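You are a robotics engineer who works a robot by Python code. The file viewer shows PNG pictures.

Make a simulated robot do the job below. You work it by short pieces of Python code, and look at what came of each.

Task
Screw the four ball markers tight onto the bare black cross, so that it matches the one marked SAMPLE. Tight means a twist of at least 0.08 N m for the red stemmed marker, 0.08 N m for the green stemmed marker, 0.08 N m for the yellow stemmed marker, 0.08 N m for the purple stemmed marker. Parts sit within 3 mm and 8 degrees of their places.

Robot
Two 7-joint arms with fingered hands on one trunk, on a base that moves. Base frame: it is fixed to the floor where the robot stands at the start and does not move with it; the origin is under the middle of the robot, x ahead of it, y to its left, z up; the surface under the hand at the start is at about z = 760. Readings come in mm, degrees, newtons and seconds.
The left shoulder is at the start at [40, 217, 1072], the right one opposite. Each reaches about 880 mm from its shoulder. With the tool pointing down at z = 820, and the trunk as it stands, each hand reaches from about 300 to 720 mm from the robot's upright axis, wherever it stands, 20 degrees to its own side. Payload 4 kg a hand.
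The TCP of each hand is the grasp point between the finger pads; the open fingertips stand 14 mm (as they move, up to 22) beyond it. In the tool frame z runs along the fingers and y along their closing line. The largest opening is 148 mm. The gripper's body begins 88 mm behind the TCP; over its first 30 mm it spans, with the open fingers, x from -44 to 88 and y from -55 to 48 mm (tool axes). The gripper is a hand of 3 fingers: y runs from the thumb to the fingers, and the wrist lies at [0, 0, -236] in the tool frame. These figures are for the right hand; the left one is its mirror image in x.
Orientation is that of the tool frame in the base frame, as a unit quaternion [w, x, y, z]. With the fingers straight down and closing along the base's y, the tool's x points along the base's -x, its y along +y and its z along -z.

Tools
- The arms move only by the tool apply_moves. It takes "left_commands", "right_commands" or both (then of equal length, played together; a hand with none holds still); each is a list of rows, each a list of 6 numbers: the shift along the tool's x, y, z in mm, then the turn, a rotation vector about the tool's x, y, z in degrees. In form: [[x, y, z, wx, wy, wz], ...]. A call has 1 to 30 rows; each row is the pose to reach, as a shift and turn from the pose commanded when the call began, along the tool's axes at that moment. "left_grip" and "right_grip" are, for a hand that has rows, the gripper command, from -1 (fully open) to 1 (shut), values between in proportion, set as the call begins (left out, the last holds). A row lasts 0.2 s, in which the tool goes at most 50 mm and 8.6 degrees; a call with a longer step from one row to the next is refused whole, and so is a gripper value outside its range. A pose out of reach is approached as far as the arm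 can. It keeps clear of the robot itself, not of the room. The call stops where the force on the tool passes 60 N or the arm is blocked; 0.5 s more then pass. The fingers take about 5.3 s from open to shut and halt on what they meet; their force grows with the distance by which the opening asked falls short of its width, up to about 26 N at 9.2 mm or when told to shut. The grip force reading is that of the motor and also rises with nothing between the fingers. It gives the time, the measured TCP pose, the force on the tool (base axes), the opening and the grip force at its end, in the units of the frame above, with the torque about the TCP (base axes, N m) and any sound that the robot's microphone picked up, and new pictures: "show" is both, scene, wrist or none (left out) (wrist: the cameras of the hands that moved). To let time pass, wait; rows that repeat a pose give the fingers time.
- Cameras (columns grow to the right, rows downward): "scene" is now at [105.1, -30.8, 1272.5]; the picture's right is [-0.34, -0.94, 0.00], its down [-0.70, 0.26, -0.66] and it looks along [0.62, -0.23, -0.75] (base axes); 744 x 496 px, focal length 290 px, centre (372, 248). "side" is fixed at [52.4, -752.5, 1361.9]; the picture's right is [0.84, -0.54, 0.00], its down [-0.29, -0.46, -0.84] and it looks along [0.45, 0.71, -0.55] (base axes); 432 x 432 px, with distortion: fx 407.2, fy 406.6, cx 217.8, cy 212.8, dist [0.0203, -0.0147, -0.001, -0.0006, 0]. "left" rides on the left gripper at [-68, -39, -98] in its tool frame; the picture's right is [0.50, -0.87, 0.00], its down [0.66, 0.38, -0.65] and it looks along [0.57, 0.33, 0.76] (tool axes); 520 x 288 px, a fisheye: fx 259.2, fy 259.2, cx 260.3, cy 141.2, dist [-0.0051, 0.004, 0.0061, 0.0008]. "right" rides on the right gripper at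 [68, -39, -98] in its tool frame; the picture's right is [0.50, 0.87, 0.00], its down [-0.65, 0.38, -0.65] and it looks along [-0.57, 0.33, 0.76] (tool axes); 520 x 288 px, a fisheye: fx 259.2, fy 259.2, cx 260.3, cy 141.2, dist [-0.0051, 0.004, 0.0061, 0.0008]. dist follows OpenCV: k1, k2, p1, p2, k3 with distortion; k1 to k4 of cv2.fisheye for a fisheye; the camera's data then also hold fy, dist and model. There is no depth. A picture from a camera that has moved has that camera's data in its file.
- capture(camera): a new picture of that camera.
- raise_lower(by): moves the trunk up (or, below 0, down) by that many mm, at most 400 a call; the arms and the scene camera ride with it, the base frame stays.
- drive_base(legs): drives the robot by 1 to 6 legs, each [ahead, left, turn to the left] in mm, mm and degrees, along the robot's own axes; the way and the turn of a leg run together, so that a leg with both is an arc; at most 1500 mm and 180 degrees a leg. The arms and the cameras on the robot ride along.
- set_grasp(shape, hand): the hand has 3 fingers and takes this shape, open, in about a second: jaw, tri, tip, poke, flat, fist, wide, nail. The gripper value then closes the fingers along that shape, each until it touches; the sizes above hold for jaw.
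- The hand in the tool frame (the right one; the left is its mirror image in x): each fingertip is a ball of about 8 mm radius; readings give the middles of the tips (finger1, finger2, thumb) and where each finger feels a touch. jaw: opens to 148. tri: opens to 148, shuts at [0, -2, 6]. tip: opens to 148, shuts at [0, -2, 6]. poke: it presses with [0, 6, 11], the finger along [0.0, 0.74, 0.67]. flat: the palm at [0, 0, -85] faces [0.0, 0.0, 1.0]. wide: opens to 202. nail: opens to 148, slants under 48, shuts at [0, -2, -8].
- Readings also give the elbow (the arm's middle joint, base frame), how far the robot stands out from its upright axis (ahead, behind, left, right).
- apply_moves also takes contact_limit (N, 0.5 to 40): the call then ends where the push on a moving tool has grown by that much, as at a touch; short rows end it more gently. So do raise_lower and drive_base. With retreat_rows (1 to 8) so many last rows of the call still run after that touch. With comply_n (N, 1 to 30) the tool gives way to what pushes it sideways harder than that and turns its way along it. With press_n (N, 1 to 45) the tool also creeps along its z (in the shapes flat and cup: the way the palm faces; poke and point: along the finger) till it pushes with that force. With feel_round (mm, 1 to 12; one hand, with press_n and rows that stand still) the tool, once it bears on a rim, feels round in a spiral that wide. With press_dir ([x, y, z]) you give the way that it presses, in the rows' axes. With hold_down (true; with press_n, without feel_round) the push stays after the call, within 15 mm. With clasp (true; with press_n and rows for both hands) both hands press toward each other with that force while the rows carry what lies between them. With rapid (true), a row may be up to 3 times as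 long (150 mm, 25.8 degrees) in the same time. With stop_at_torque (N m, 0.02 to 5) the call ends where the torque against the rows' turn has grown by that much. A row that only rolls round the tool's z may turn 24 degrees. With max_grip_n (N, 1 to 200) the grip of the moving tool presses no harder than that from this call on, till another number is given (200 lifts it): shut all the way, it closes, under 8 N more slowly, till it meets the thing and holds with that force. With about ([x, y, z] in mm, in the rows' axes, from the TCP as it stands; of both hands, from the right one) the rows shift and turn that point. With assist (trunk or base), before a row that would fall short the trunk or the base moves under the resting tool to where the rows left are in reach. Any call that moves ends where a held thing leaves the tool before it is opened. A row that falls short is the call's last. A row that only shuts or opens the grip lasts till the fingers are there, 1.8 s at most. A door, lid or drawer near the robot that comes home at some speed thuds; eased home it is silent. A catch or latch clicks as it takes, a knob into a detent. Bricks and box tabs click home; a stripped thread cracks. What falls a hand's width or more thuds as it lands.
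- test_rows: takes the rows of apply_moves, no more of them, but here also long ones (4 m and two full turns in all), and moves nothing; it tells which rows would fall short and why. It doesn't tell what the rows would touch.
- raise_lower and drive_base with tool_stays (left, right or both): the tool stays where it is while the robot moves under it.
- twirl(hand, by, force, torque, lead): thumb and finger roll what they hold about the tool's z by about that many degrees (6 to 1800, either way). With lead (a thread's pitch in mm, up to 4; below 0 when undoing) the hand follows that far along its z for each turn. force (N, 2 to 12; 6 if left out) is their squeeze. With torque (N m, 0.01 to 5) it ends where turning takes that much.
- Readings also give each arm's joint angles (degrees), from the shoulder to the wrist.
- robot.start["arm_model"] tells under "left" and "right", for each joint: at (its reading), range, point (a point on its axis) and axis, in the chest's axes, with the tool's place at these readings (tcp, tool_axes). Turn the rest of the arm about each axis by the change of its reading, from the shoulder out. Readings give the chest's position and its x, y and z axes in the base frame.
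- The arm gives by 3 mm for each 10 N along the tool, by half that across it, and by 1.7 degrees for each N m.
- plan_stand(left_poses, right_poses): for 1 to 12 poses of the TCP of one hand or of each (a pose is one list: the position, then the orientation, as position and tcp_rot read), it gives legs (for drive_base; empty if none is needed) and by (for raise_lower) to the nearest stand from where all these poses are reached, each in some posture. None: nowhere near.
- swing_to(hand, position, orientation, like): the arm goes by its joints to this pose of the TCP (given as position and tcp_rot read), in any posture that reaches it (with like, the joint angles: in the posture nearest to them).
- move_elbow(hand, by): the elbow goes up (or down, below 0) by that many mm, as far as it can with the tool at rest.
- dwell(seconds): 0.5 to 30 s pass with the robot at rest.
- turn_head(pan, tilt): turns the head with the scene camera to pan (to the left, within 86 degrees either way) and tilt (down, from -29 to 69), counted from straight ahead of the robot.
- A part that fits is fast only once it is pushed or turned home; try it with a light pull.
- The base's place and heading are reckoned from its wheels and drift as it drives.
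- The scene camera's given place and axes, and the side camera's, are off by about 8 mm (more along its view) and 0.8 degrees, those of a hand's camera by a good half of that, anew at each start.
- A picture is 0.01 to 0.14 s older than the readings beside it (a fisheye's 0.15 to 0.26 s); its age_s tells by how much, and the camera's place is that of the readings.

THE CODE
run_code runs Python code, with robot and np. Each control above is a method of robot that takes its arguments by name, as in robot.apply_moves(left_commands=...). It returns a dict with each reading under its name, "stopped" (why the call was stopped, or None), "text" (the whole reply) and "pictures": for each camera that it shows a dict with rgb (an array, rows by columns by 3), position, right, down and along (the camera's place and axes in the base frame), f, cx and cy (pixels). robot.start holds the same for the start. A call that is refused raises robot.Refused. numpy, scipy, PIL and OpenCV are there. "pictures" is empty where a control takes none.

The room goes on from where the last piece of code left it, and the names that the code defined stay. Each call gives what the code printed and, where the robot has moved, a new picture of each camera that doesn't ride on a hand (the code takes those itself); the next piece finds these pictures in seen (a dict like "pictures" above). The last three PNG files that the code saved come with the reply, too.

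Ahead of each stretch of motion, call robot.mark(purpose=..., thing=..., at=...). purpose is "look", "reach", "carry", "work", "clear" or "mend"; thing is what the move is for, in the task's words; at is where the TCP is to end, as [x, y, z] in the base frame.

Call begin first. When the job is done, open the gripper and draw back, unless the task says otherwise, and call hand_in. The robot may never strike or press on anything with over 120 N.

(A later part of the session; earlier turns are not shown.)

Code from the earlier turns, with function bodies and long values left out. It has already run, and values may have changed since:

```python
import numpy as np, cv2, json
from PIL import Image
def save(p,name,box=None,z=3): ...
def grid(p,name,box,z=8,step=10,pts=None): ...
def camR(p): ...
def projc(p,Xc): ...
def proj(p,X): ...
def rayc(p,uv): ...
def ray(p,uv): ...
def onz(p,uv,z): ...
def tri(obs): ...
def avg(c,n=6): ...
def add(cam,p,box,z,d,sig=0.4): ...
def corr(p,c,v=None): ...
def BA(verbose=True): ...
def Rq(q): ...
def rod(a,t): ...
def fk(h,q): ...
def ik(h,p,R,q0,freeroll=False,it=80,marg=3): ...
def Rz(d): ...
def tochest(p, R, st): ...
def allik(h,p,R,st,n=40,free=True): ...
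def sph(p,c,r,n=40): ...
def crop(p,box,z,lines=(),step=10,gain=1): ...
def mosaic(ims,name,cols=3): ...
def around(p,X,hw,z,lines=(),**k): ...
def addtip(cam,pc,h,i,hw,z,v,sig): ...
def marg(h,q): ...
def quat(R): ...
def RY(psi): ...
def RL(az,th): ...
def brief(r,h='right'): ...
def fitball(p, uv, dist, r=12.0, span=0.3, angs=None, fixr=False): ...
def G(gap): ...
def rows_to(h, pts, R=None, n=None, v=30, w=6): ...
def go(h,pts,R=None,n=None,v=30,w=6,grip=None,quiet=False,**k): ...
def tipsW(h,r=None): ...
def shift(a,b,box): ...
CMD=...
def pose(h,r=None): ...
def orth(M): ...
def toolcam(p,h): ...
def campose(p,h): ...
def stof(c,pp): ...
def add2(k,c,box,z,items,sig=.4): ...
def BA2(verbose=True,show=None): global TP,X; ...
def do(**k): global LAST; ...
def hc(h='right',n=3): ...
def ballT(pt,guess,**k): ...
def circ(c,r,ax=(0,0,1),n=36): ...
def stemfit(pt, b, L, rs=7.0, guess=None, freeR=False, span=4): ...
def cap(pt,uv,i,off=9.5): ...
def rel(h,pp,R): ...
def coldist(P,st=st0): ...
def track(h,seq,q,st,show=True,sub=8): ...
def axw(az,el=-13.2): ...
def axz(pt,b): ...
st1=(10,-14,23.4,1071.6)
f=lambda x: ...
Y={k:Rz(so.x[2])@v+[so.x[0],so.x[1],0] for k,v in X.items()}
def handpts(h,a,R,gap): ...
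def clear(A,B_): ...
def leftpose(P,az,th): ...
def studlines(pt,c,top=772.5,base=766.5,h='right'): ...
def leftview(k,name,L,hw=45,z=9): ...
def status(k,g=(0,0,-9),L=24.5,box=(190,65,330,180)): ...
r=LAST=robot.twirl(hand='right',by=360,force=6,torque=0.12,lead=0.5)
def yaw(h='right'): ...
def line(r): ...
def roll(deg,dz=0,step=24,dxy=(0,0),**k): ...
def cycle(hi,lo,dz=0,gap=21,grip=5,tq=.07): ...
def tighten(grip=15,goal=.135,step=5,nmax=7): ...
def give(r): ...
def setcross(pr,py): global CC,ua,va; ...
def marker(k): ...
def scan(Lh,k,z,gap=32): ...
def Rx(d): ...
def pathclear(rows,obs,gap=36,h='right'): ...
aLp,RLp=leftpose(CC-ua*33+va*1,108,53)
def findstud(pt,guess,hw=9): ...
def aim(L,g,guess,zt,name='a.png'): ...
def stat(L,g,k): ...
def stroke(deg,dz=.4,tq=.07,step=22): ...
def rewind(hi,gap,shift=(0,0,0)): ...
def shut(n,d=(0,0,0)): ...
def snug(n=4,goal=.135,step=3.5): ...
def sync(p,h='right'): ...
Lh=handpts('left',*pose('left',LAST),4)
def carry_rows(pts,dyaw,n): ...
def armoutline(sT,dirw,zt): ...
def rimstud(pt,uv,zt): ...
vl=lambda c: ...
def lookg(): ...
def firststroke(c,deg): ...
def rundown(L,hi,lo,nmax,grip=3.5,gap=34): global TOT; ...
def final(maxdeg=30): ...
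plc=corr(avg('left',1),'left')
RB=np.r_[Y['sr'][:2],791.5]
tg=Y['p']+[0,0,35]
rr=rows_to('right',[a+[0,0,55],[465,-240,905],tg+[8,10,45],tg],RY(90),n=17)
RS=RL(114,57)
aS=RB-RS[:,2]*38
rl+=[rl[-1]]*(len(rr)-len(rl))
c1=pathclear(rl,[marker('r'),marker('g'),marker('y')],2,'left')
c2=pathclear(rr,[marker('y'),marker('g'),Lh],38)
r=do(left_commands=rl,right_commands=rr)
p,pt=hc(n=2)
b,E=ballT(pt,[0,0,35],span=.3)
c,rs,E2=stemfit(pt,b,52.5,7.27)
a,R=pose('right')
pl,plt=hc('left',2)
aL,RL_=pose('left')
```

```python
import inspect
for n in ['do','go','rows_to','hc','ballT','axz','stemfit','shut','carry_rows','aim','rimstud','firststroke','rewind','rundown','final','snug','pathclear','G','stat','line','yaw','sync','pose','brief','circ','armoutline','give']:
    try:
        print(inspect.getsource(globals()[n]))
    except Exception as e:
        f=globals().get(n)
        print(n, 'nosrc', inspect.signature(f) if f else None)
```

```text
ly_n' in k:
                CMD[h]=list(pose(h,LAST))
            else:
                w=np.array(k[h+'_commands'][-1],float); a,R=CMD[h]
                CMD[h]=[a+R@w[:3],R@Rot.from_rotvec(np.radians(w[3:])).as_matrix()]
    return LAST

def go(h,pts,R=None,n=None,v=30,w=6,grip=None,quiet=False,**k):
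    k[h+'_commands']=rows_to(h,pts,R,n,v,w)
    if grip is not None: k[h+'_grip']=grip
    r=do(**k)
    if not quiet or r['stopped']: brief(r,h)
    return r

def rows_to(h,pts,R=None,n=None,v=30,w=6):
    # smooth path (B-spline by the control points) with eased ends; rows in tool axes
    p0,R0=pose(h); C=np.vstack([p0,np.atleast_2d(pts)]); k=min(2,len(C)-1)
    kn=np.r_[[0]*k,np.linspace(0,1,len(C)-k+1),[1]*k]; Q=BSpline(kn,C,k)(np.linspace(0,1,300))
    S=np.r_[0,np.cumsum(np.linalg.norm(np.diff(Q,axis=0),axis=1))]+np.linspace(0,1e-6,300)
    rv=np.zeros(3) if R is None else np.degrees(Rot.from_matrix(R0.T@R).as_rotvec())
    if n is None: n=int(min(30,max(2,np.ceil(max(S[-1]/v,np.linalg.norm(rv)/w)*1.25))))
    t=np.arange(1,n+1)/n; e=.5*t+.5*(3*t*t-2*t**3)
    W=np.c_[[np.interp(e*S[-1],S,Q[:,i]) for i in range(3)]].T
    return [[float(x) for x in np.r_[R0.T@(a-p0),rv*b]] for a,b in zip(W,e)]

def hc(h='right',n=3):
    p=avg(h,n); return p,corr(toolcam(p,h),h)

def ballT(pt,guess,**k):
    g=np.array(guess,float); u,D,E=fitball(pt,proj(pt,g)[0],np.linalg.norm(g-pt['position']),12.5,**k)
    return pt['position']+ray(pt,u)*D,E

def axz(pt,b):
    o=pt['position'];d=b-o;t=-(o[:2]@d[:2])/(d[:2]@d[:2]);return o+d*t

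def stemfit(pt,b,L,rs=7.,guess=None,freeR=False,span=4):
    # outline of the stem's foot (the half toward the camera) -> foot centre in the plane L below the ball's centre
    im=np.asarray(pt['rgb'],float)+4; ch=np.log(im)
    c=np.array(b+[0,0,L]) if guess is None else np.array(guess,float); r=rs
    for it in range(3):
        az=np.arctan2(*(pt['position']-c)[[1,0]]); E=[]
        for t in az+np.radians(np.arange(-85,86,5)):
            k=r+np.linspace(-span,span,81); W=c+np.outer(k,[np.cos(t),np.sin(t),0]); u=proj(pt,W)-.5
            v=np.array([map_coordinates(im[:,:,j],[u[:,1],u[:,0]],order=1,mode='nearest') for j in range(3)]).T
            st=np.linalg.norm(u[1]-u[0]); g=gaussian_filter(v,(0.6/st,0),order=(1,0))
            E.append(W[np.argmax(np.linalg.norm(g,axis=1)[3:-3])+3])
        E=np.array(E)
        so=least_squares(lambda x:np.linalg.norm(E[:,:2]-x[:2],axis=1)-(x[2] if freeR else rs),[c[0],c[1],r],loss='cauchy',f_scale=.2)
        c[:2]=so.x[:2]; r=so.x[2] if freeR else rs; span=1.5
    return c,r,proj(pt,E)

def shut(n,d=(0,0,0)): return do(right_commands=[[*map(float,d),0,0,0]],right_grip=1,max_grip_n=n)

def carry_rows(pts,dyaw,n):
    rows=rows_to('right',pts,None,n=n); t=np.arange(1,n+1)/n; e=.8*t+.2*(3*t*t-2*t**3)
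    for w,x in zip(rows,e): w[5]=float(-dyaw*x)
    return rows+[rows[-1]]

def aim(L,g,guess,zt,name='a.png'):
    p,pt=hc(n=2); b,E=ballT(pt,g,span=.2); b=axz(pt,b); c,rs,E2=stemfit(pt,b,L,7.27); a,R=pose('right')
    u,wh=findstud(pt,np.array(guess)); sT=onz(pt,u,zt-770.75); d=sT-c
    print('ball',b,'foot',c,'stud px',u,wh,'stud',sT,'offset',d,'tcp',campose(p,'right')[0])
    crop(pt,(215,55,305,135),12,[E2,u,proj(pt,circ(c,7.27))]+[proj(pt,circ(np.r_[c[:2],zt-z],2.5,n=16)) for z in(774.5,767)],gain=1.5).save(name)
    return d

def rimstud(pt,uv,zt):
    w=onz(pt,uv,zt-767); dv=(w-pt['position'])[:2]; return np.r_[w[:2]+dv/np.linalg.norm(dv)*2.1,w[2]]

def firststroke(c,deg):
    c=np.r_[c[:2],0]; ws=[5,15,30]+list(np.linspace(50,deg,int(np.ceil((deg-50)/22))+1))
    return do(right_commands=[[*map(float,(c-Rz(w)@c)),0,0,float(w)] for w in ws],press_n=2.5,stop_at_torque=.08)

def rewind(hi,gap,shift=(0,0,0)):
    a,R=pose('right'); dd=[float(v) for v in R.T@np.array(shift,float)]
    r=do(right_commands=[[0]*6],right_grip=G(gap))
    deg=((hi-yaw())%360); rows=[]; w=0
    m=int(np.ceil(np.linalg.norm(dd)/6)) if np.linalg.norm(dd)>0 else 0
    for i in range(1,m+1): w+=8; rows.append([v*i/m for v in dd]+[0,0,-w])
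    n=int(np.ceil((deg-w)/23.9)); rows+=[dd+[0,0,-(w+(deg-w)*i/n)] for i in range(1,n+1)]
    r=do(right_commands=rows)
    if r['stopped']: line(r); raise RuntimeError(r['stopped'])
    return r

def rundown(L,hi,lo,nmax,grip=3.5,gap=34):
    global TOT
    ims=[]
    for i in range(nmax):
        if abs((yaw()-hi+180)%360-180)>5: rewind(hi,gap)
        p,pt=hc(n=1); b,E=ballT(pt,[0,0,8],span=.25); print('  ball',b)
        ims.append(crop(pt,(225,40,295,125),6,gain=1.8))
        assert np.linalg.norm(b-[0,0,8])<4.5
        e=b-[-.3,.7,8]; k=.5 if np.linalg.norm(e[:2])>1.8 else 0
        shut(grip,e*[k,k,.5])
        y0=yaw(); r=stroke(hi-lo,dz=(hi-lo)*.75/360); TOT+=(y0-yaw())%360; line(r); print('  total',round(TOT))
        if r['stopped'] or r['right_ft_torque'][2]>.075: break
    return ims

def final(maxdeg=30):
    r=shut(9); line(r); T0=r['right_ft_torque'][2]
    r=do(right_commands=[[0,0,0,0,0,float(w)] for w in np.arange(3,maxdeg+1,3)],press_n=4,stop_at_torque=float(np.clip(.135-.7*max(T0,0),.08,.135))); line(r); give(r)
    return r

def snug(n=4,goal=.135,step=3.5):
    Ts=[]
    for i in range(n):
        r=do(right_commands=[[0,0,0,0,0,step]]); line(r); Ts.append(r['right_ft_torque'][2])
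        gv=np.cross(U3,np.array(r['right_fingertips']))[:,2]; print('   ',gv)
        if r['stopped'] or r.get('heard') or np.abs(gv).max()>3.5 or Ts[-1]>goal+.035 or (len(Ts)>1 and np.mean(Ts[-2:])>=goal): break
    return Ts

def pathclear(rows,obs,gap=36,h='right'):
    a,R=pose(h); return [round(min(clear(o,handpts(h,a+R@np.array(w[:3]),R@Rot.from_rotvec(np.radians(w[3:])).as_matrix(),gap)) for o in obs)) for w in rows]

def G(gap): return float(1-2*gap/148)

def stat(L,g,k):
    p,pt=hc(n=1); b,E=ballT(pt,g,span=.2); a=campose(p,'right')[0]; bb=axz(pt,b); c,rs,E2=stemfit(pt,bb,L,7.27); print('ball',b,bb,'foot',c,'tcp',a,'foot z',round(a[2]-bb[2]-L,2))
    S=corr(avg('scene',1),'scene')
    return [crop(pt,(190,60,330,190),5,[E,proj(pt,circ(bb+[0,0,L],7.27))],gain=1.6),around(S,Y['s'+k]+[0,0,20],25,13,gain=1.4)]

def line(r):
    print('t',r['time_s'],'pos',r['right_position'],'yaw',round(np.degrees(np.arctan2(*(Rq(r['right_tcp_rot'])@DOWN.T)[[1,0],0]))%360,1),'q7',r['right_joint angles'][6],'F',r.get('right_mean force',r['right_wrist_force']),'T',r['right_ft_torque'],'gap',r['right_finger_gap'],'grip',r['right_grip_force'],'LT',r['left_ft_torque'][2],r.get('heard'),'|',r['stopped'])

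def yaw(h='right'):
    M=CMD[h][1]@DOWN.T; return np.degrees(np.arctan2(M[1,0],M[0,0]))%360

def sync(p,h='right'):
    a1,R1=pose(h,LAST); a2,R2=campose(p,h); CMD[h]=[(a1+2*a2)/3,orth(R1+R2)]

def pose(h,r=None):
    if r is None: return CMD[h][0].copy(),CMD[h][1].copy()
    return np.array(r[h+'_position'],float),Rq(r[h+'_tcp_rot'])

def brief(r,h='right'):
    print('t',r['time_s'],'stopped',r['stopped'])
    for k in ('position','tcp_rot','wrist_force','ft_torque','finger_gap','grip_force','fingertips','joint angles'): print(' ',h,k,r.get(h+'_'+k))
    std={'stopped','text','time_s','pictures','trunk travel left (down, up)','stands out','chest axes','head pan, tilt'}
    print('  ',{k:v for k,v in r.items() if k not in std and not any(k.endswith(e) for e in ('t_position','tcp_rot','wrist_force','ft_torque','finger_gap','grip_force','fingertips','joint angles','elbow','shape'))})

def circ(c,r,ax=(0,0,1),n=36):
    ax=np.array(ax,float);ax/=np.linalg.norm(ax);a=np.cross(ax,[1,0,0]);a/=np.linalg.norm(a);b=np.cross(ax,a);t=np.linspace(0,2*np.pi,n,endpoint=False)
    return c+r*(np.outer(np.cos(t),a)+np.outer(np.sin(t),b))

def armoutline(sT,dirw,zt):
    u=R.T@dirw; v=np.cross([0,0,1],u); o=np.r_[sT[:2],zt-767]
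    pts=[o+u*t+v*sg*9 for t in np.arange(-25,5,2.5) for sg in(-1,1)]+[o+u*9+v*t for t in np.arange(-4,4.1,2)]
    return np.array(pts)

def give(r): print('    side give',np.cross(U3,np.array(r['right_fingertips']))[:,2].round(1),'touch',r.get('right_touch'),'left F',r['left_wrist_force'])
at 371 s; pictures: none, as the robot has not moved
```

```python
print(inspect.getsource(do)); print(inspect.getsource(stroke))
p,pt=hc(n=3); b,E=ballT(pt,[1.5,1.3,38],span=.25); bb=axz(pt,b); c,rs,E2=stemfit(pt,b,52.5,7.27)
a,R=campose(p,'right'); print('tcp',a,pose('right')[0],'ball',b,bb,'foot',c,'world',a+R@b,a+R@bb)
c2,rs2,E3=stemfit(pt,bb,52.5,7.27); print(c2)
pl=avg('left',1)
mosaic([crop(pt,(170,30,350,210),4,[E,E2],gain=1.5),crop(pl,(170,30,350,210),4,gain=1.5)]).save('a.png')
```

```text
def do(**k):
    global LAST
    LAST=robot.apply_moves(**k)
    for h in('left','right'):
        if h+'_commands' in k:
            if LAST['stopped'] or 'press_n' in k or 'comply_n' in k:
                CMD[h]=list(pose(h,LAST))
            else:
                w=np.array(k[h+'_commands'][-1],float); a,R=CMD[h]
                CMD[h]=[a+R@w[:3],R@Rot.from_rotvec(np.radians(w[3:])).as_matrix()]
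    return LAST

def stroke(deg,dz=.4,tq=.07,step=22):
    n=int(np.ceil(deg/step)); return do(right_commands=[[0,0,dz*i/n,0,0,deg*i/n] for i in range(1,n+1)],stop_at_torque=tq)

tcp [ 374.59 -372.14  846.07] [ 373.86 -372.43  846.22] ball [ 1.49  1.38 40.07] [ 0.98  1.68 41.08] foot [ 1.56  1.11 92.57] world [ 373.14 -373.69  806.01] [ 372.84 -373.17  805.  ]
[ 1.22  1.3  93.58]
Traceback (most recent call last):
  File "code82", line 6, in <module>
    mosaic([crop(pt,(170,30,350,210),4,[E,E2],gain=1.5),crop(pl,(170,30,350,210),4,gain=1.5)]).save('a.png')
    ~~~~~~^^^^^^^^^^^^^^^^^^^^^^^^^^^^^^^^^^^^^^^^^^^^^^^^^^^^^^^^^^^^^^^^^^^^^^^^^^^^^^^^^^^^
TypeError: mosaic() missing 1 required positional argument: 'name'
at 371 s; pictures: none, as the robot has not moved
```

```python
mosaic([crop(pt,(170,30,350,210),4,[E,E2],gain=1.5),crop(pl,(170,30,350,210),4,gain=1.5)],'a.png')
crop(pt,(215,60,305,170),9,[E,E2],gain=1.5).save('b.png')
print(LAST['right_position'],Y['p'])
```

```text
[372.4, -373.0, 846.5] [ 373.97 -373.59  812.71]
at 371 s; pictures: a.png, b.png
```

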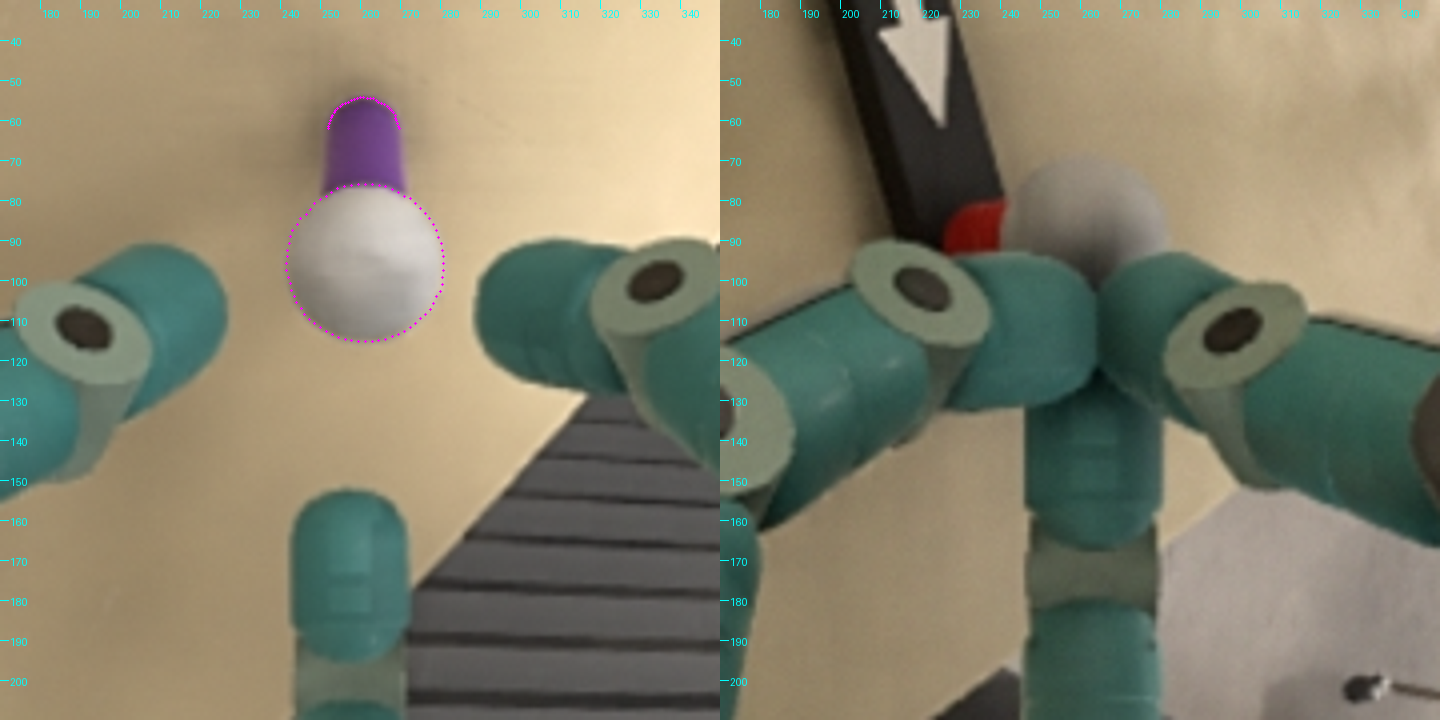

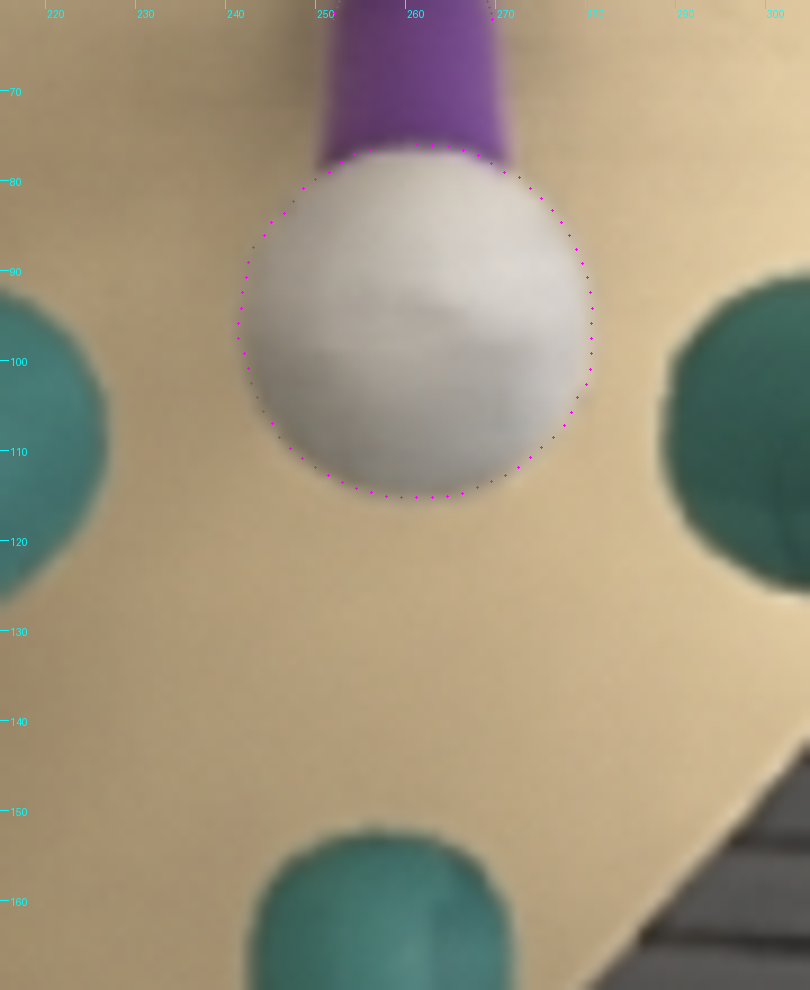

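```python
a,R=pose('right'); b2=onz(pt,proj(pt,b)[0],a[2]-811.0); print(b2)
bm=.35*b+.65*b2; Bw=a+R@bm; Bw[2]=811; print(Bw)
rr=rows_to('right',[Bw+[0,0,27],Bw+[0,0,10],Bw+[0,0,-12.5]],RY(90),n=7)
lr=[[0,0,9.5*(i+1)/7,0,0,0] for i in range(7)]
robot.mark(purpose='reach',thing='purple stemmed marker',at=[float(v) for v in Bw+[0,0,-12.5]])
r=do(right_commands=rr,left_commands=lr); brief(r); brief(r,'left')
p,pt=hc(n=3); b,E=ballT(pt,[0,0,-12],span=.25); c,rs,E2=stemfit(pt,b,52.5,7.27); print('ball',b,axz(pt,b),'foot',c,campose(p,'right')[0])
pl,plt_=hc('left',2)
mosaic([crop(pt,(170,30,350,210),4,[E,E2],gain=1.5),crop(pl,(170,30,350,210),4,gain=1.5)],'a.png')
```

```text
[ 3.98 -0.07 35.22]
[ 373.33 -375.56  811.  ]
t 373.1 stopped None
  right position [372.9, -374.8, 799.3]
  right tcp_rot [0.0, -0.707, 0.708, -0.001]
  right wrist_force [-0.5, -0.5, -1.0]
  right ft_torque [0.02, 0.0, 0.03]
  right finger_gap 38.5
  right grip_force 0.1
  right fingertips [[22.9, 13.4, 6.8], [-23.7, 13.1, 6.0], [0.4, -26.5, 6.5]]
  right joint angles [79.0, 112.3, -91.5, 137.7, -124.5, 94.4, 21.0]
   {"left joints allow a turn about the tool's z of": [220.0, -170.0], "right joints allow a turn about the tool's z of": [190.0, -200.0], 'robot x, y, heading': [6.6, -16.7, 23.4], 'chest position': [10.4, -14.1, 1071.6]}
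t 373.1 stopped None
  left position [368.7, -4.2, 805.6]
  left tcp_rot [0.097, -0.186, 0.861, -0.463]
  left wrist_force [0.1, -1.0, 0.1]
  left ft_torque [0.02, 0.04, -0.02]
  left finger_gap 1.8
  left grip_force 2.8
  left fingertips [[-6.6, 3.8, 4.0], [6.3, 3.5, 4.6], [-0.2, -8.0, 5.3]]
  left joint angles [54.6, 23.9, -77.4, 125.7, -139.3, 57.3, -8.8]
   {"left joints allow a turn about the tool's z of": [220.0, -170.0], "right joints allow a turn about the tool's z of": [190.0, -200.0], 'robot x, y, heading': [6.6, -16.7, 23.4], 'chest position': [10.4, -14.1, 1071.6]}
ball [ -2.78  -1.18 -12.23] [ -1.07  -2.06 -14.23] foot [-2.65 -1.23 40.27] [ 371.76 -376.04  799.55]
at 373 s; pictures: scene, side, a.png
```

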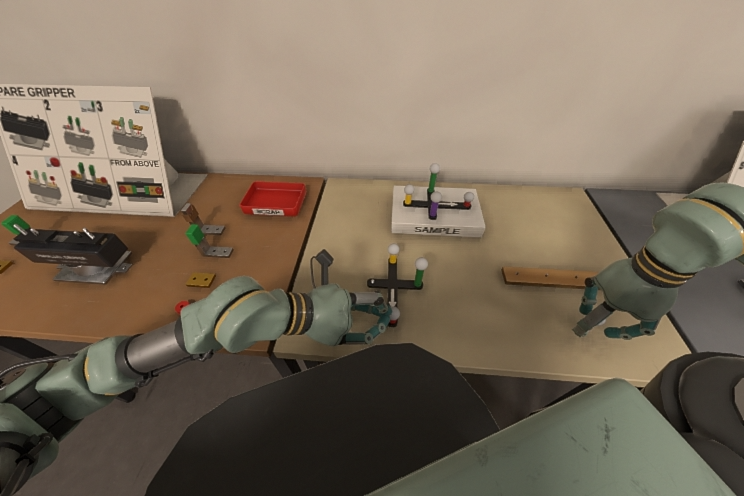

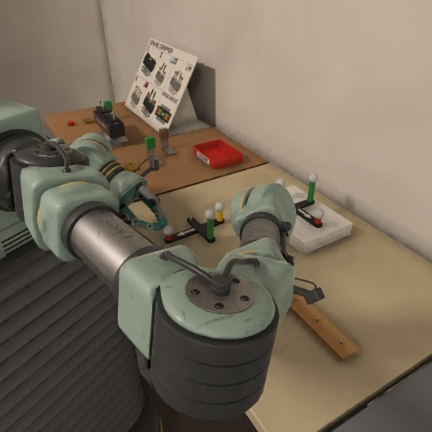

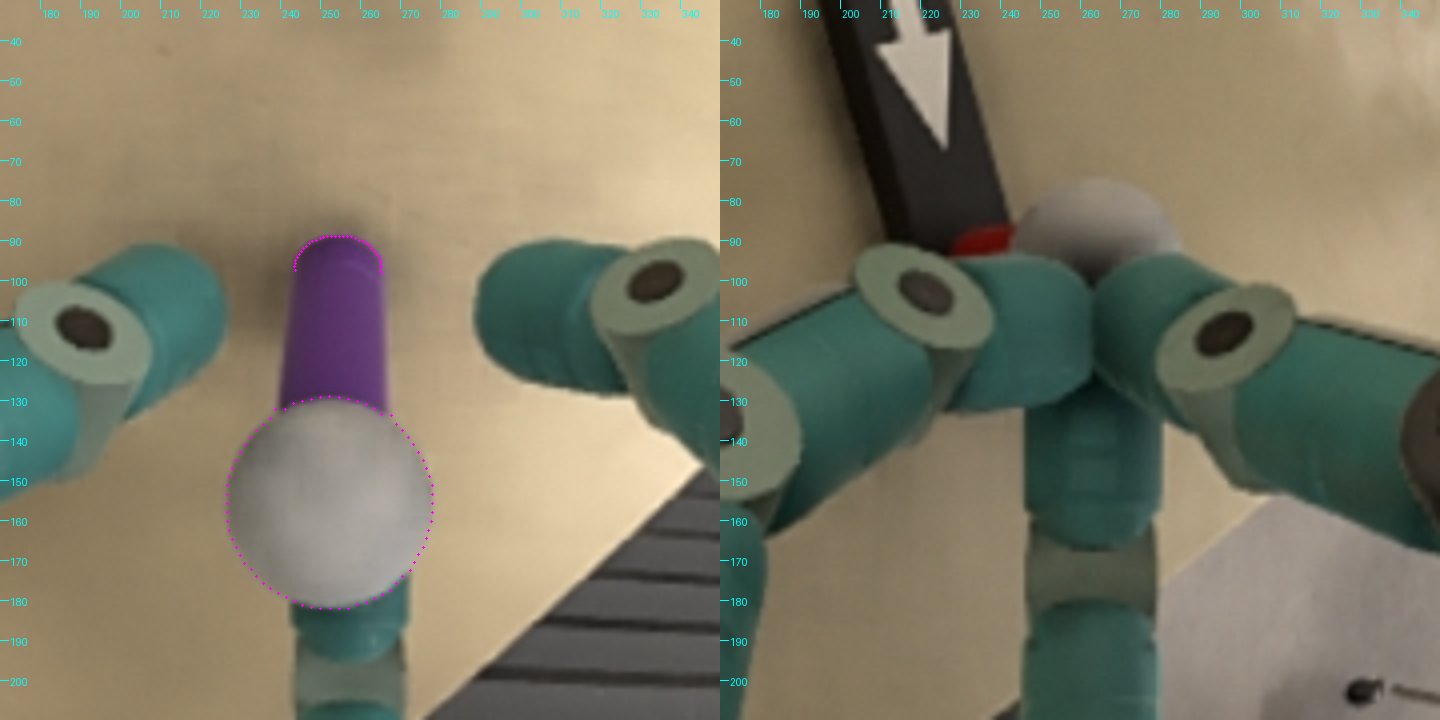

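```python
r=do(right_commands=[[-2.0,-1.2,0.5,0,0,0]]*2,right_grip=G(30)); line(r)
p,pt=hc(n=2); b,E=ballT(pt,[-1,0,-12.5],span=.25); c,rs,E2=stemfit(pt,b,52.5,7.27); print('ball',b,axz(pt,b),'foot',c,campose(p,'right')[0])
if np.linalg.norm(b[:2])<1.6:
    r=shut(6,(b[0]*.4,b[1]*.4,0)); line(r); print(r['right_fingertips'],r.get('right_touch'))
    p,pt=hc(n=2); b,E=ballT(pt,[0,0,-12.5],span=.25); c,rs,E2=stemfit(pt,b,52.5,7.27); print('ball',b,axz(pt,b),'foot',c,campose(p,'right')[0])
crop(pt,(170,30,350,210),4,[E,E2],gain=1.5).save('a.png')
```

```text
t 374.1 pos [372.5, -374.3, 799.0] yaw 89.8 q7 21.4 F [-0.7, -1.4, 0.5] T [-0.02, 0.02, 0.01] gap 29.2 grip 0.1 LT -0.03 None | None
ball [ -1.57  -0.15 -13.42] [ -0.41  -0.77 -14.76] foot [-1.55 -0.16 39.08] [ 372.36 -373.82  797.98]
t 375.5 pos [373.3, -371.8, 799.1] yaw 89.8 q7 21.6 F [-0.1, -0.4, 0.8] T [0.0, 0.02, 0.02] gap 10.6 grip 3.6 LT -0.02 None | None
[[13.0, 7.6, 5.8], [-11.2, 6.9, 5.2], [-0.2, -12.9, 5.2]] [[8.0, 4.5, 6.1], [-5.2, 5.3, 6.4], [0.0, -7.1, 5.9]]
ball [  0.16   1.48 -13.43] [  0.68   1.18 -14.05] foot [ 0.27  0.65 39.07] [ 373.1  -373.62  797.87]
at 376 s; pictures: scene, side, a.png
```

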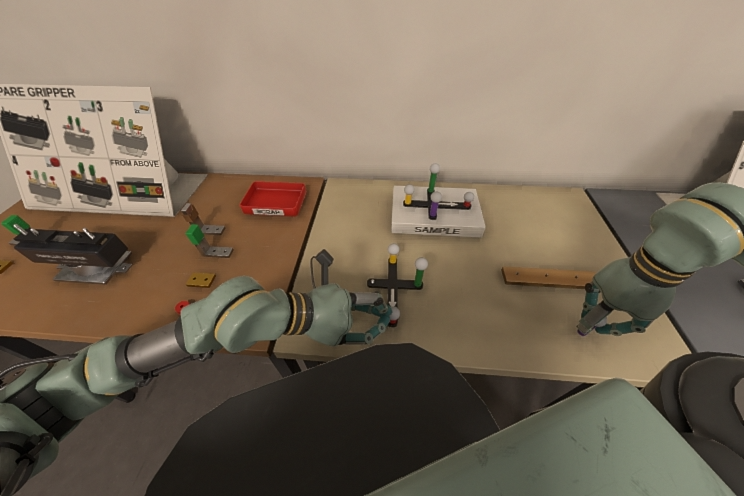

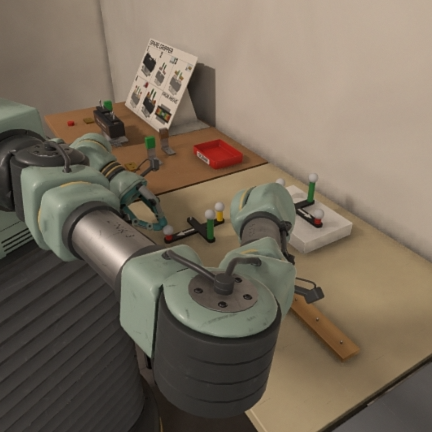

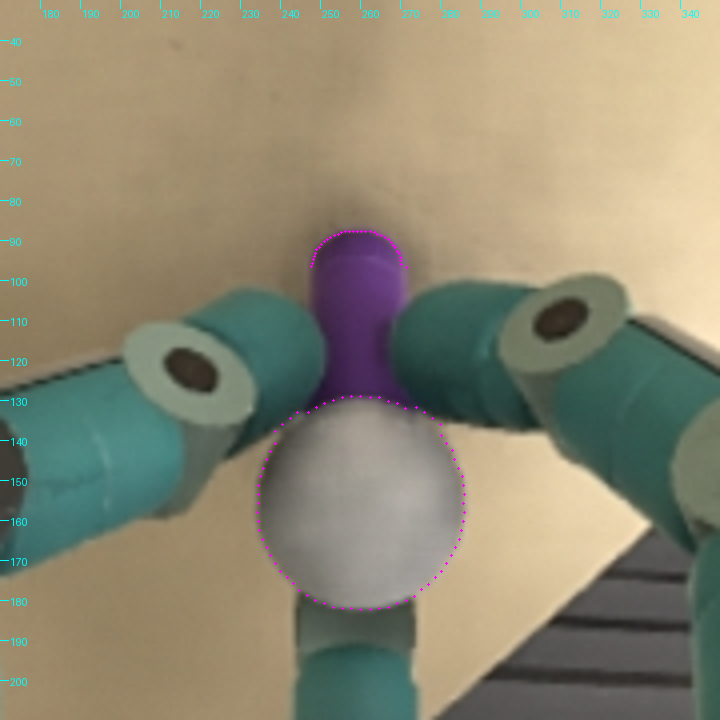

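```python
sync(p)
a,R=pose('right'); tg=np.r_[Y['sp'][:2],828.]
print(a,yaw(),tg,Y['sp'])
obs=[handpts('left',*pose('left',LAST),2),marker('r'),marker('y'),marker('g')]
rr=carry_rows([a+[0,0,55],[455,-270,915],[470,-90,925],tg+[0,0,90],tg+[0,0,30],tg],230-yaw(),24)
print(pathclear(rr,obs,12))
W=np.array([a+R@np.array(w[:3]) for w in rr]); print(np.c_[W,[w[5] for w in rr]].round(0))
print([round(min(clear(o,w+np.outer(np.arange(-40,10,5),[0,0,1])) for o in obs)) if False else round(min(np.linalg.norm(np.asarray(o)[:,:3]-(w-[0,0,39]),axis=1).min() for o in obs[1:])) for w in W])
print(robot.test_rows(right_commands=rr)['text'][:700])
```

```text
[ 373.17 -373.02  798.28] 89.79510364912552 [462.86  17.79 828.  ] [462.86  17.79 770.5 ]
[259, 260, 257, 246, 232, 216, 198, 178, 157, 136, 116, 98, 82, 69, 63, 63, 66, 60, 39, 22, 13, 12, 16, 19, 19]
[[ 374. -372.  811.   -5.]
 [ 376. -369.  826.  -10.]
 [ 381. -363.  842.  -15.]
 [ 389. -353.  857.  -21.]
 [ 399. -340.  871.  -27.]
 [ 412. -324.  882.  -32.]
 [ 425. -306.  893.  -38.]
 [ 437. -284.  901.  -45.]
 [ 447. -260.  909.  -51.]
 [ 454. -234.  914.  -57.]
 [ 459. -207.  918.  -64.]
 [ 463. -179.  920.  -70.]
 [ 465. -150.  921.  -77.]
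 [ 466. -122.  922.  -83.]
 [ 467.  -94.  923.  -89.]
 [ 468.  -67.  923.  -96.]
 [ 467.  -41.  922. -102.]
 [ 465.  -17.  919. -108.]
 [ 464.    5.  911. -114.]
 [ 463.   17.  894. -119.]
 [ 463.   18.  874. -125.]
 [ 463.   18.  856. -130.]
 [ 463.   18.  841. -135.]
 [ 463.   18.  828. -140.]
 [ 463.   18.  828. -140.]]
Traceback (most recent call last):
  File "code86", line 8, in <module>
    print([round(min(clear(o,w+np.outer(np.arange(-40,10,5),[0,0,1])) for o in obs)) if False else round(min(np.linalg.norm(np.asarray(o)[:,:3]-(w-[0,0,39]),axis=1).min() for o in obs[1:])) for w in W])
                                                                                                         ~~~^^^^^^^^^^^^^^^^^^^^^^^^^^^^^^^^^^^^^^^^^^^^^^^^^^^^^^^^^^^^^^^^^^^^^^^^^^^^^^^^
  File "code86", line 8, in <genexpr>
    print([round(min(clear(o,w+np.outer(np.arange(-40,10,5),[0,0,1])) for o in obs)) if False else round(min(np.linalg.norm(np.asarray(o)[:,:3]-(w-[0,0,39]),axis=1).min() for o in obs[1:])) for w in W])
                                                                                                                            ~~~~~~~~~~^^^
ValueError: setting an array element with a sequence. The requested array has an inhomogeneous shape after 2 dimensions. The detected shape was (2, 4) + inhomogeneous part.
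at 376 s; pictures: none, as the robot has not moved
```

```python
for o in obs: print(pathclear(rr,[o],12)[14:])
print(robot.test_rows(right_commands=rr)['text'][:700])
```

```text
[118, 105, 82, 60, 39, 22, 13, 12, 16, 19, 19]
[144, 136, 129, 124, 118, 107, 93, 82, 74, 69, 69]
[116, 108, 100, 96, 92, 82, 68, 57, 49, 45, 45]
[63, 63, 66, 73, 80, 74, 60, 49, 42, 35, 35]
every row is in reach
right fingertips at the last pose, as now bent (base frame): [[477.0, 23.0, 823.0], [462.0, 4.0, 823.0], [453.0, 26.0, 823.0]]
at 376 s; pictures: scene, side
```

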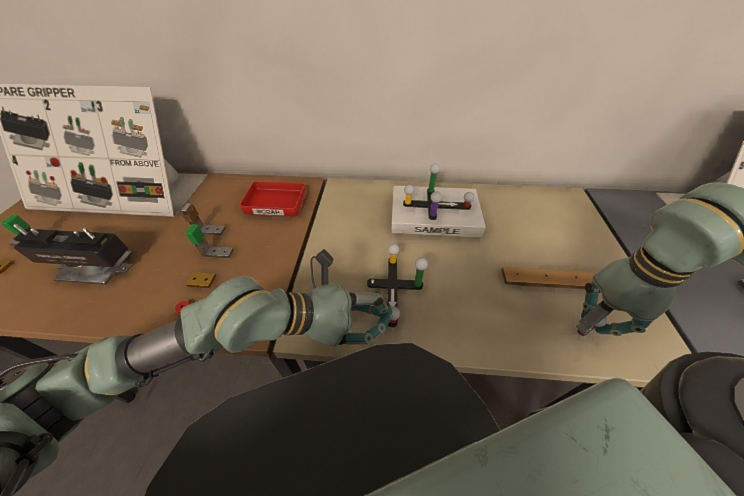

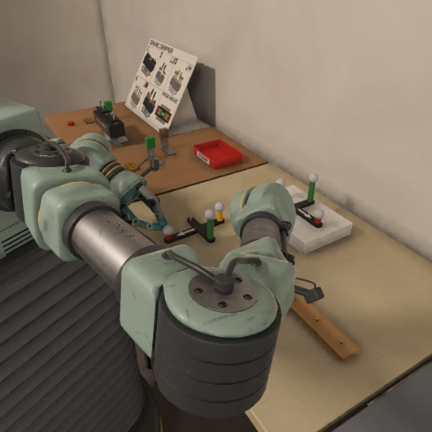

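```python
rr=carry_rows([a+[0,0,55],[455,-270,915],[478,-90,920],tg+[16,-16,75],tg+[2,-2,22],tg],225-yaw(),23)
for o in obs: print(pathclear(rr,[o],12)[12:])
W=np.array([a+R@np.array(w[:3]) for w in rr]); print(np.c_[W,[w[5] for w in rr]].round(0)[12:])
print(obs[0][0][-2:], LAST['left_elbow'], LAST['right_elbow'])
print(robot.test_rows(right_commands=rr)['text'][:100])
for z,gp in((812,12),(830,34)):
    print(z,[(ps,[round(clear(o,handpts('right',np.r_[tg[:2],z],RY(ps),gp))) for o in (obs[0],obs[3])]) for ps in range(15,251,15)])
```

```text
[153, 136, 120, 104, 82, 60, 40, 25, 18, 17, 17, 17]
[168, 154, 143, 134, 126, 119, 109, 96, 83, 73, 67, 67]
[136, 121, 106, 96, 85, 77, 69, 59, 52, 46, 43, 43]
[77, 64, 58, 55, 56, 60, 61, 54, 46, 41, 37, 37]
[[ 471. -146.  918.  -77.]
 [ 474. -118.  918.  -84.]
 [ 476.  -91.  917.  -90.]
 [ 478.  -65.  915.  -96.]
 [ 478.  -40.  911. -102.]
 [ 478.  -17.  903. -108.]
 [ 475.    1.  891. -114.]
 [ 471.   10.  873. -120.]
 [ 467.   14.  856. -125.]
 [ 464.   16.  841. -130.]
 [ 463.   18.  828. -135.]
 [ 463.   18.  828. -135.]]
[[410.14  90.17 903.84]
 [387.21  89.87 895.61]] [170.5, 423.5, 876.8] [170.6, -560.3, 1092.7]
every row is in reach
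right fingertips at the last pose, as now bent (base frame): [[477.0, 22.0, 82
812 [(15, [26, 30]), (30, [26, 37]), (45, [26, 47]), (60, [26, 57]), (75, [23, 47]), (90, [19, 37]), (105, [20, 30]), (120, [24, 27]), (135, [26, 30]), (150, [26, 37]), (165, [26, 47]), (180, [26, 57]), (195, [23, 47]), (210, [19, 37]), (225, [20, 30]), (240, [18, 27])]
830 [(15, [28, 30]), (30, [22, 37]), (45, [23, 47]), (60, [27, 57]), (75, [18, 47]), (90, [13, 38]), (105, [13, 30]), (120, [19, 27]), (135, [28, 30]), (150, [22, 37]), (165, [23, 47]), (180, [27, 57]), (195, [18, 47]), (210, [13, 38]), (225, [13, 30]), (240, [19, 27])]
at 376 s; pictures: scene, side
```

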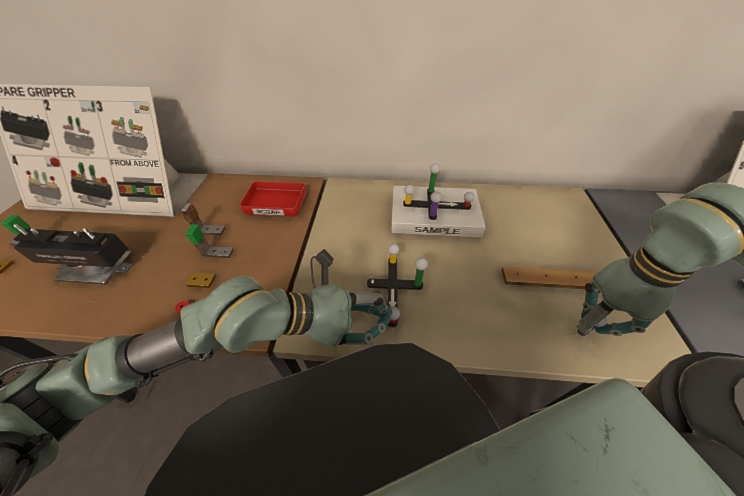

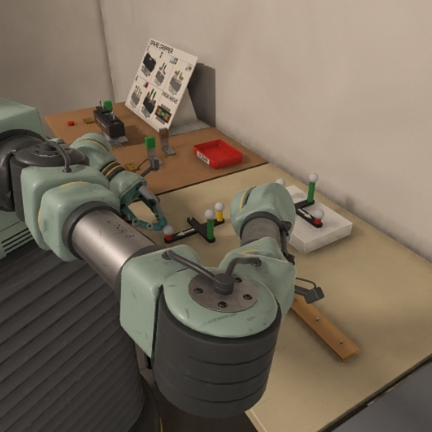

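```python
robot.mark(purpose='carry',thing='purple stemmed marker',at=[float(tg[0]),float(tg[1]),810.])
r=do(right_commands=rr); brief(r); print(r['right_elbow'],r['left_position'],r['left_wrist_force'])
p,pt=hc(n=3); a,R=campose(p,'right'); print(a,yaw())
sT=R.T@(Y['sp']-a); print(sT,proj(pt,sT))
b,E=ballT(pt,[0,1,-13.5],span=.2); bb=axz(pt,b); c,rs,E2=stemfit(pt,bb,52.5,7.27); print(b,bb,c)
crop(pt,(200,40,320,160),8,[E,E2,proj(pt,sT)],gain=1.6).save('a.png')
Image.fromarray(np.uint8(p['rgb'])).resize((1040,576)).save('b.png')
```

```text
t 380.8 stopped None
  right position [463.1, 17.1, 827.8]
  right tcp_rot [-0.001, 0.924, 0.383, 0.001]
  right wrist_force [-0.1, 0.5, 0.2]
  right ft_torque [-0.01, -0.01, 0.02]
  right finger_gap 11.0
  right grip_force 4.2
  right fingertips [[12.5, 6.8, 5.0], [-10.4, 5.5, 6.1], [-0.2, -12.9, 5.2]]
  right joint angles [81.3, 37.6, -79.8, 117.3, -135.4, 120.5, -73.9]
   {'right_touch': [[7.5, 4.1, 5.2], [-5.5, 3.4, 5.9], [-0.1, -6.8, 5.9]], "right joints allow a turn about the tool's z of": [270.0, -110.0], 'robot x, y, heading': [6.6, -16.7, 23.4], 'chest position': [11.3, -12.7, 1073.3]}
[488.0, -260.2, 1031.3] [369.0, -4.1, 805.3] [0.3, 0.4, 0.3]
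[464.57  17.31 827.73] 225.0002168357203
[-0.97 -1.61 57.22] [[255.75  84.08]]
[  1.21   0.32 -14.56] [  0.43   0.76 -13.62] [ 0.74  0.64 38.88]
at 381 s; pictures: scene, side, a.png, b.png
```

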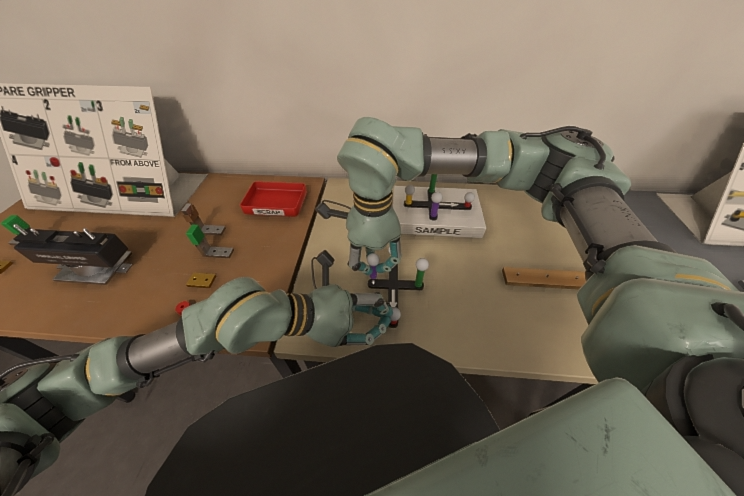

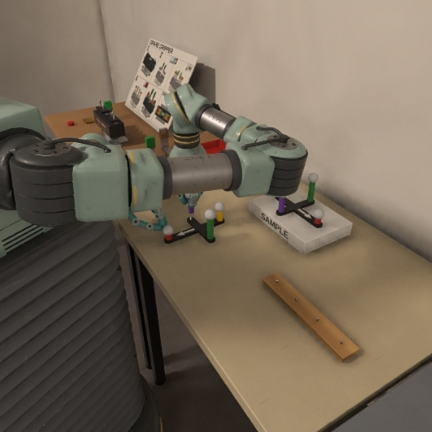

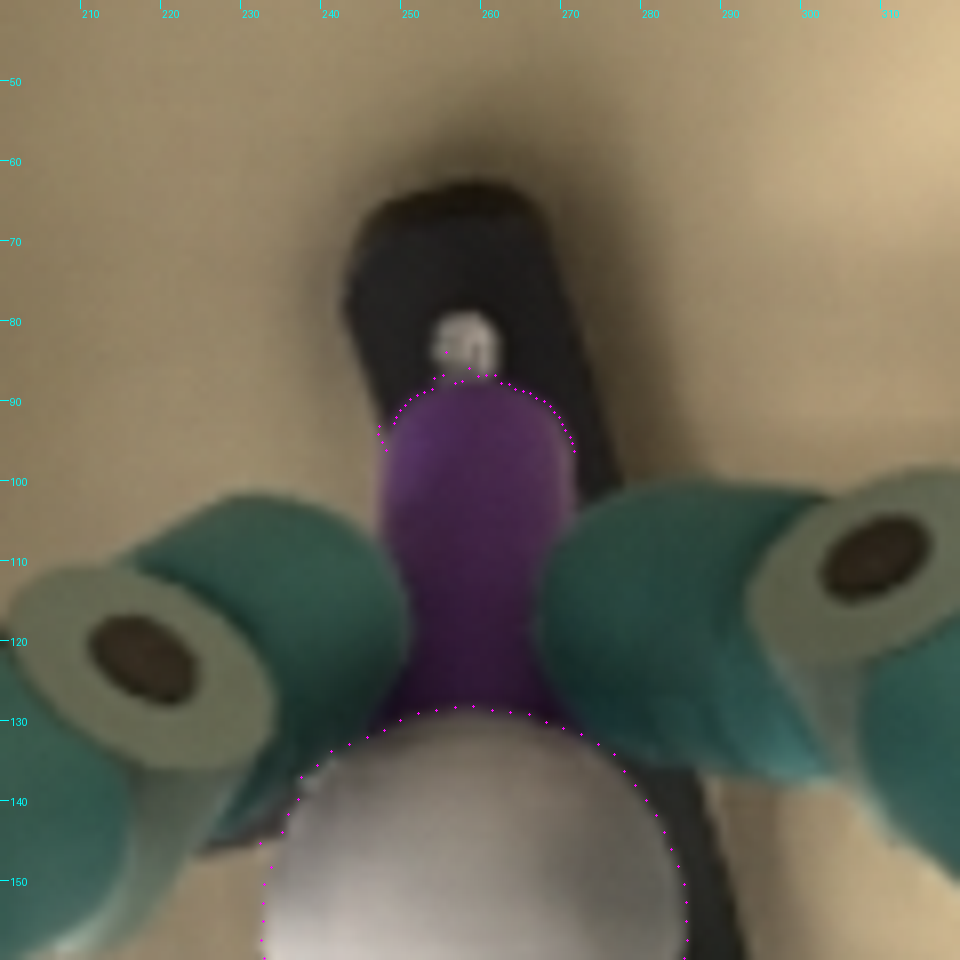

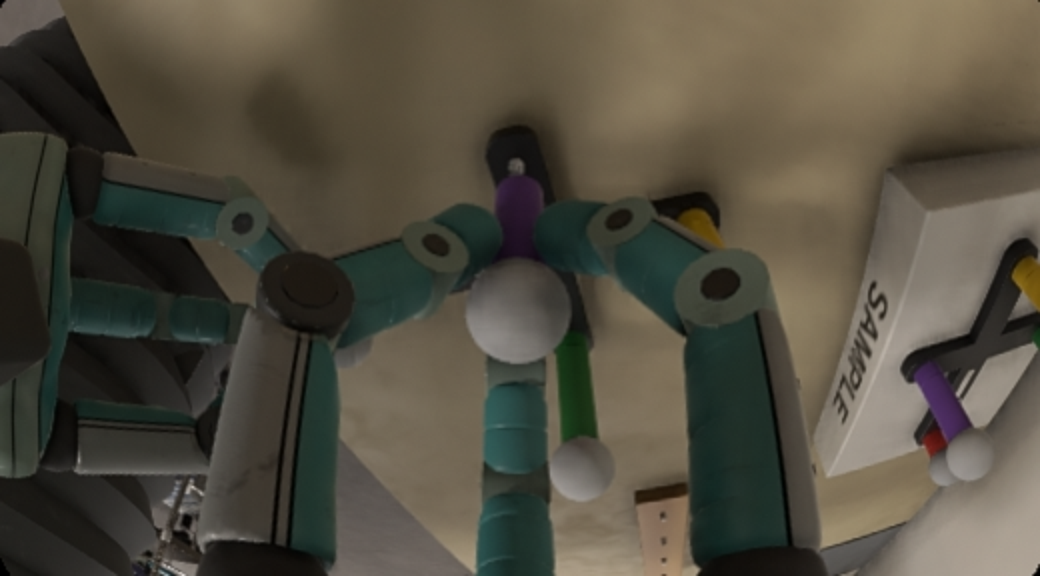

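```python
zt=827.7; a,R=pose('right')
def edge_top(pt,x0,x1,y0,y1):
    im=np.asarray(pt['rgb'],float).mean(2)[y0:y1,x0:x1]; return im
np.set_printoptions(linewidth=200)
print(edge_top(pt,251,266,75,90).round(0).astype(int))
sT=rimstud(pt,np.array([258.2,79.0]),zt); print(sT,sT-c)
crop(pt,(225,50,295,120),14,[proj(pt,circ(c,7.27))]+[proj(pt,circ(np.r_[c[:2],zt-z],2.5,n=16)) for z in(774.5,767)]+[proj(pt,armoutline(c,np.array([0,1.,0]),zt))],gain=1.8).save('a.png')
print(proj(pt,circ(np.r_[c[:2],zt-767],2.5,n=64))[:,1].min(),proj(pt,np.r_[c[:2],zt-767]))
S=corr(avg('scene',3),'scene'); around(S,Y['sp']+[0,0,20],25,16,gain=1.4).save('b.png')
```

```text
[[22 22 20 20 19 19 19 17 17 17 16 16 17 18 18]
 [21 21 21 20 20 19 17 17 16 17 16 16 17 17 18]
 [22 21 21 20 18 18 16 15 15 16 17 16 16 17 18]
 [21 21 20 18 18 20 19 21 21 15 15 17 17 17 18]
 [21 20 19 20 32 44 52 56 56 31 16 14 17 17 18]
 [21 20 21 32 57 68 73 76 78 62 34 16 15 17 18]
 [21 20 24 42 70 76 77 82 89 88 56 25 14 17 18]
 [21 19 25 44 66 69 75 87 89 92 68 36 16 16 17]
 [21 19 29 54 73 71 75 85 72 83 64 34 16 15 17]
 [22 20 28 52 68 69 74 80 70 84 64 34 16 15 17]
 [21 19 22 34 49 56 62 65 67 82 63 34 15 16 17]
 [21 20 21 27 41 50 53 52 58 69 53 29 16 16 17]
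 [21 20 24 35 45 48 49 48 48 49 39 27 21 19 18]
 [23 23 27 36 43 41 40 38 37 38 38 37 35 28 24]
 [30 36 40 42 42 41 40 39 38 38 39 39 41 41 40]]
[-0.06 -0.26 60.7 ] [-0.8  -0.89 21.82]
78.17772323820729 [[259.82  81.32]]
at 381 s; pictures: a.png, b.png
```

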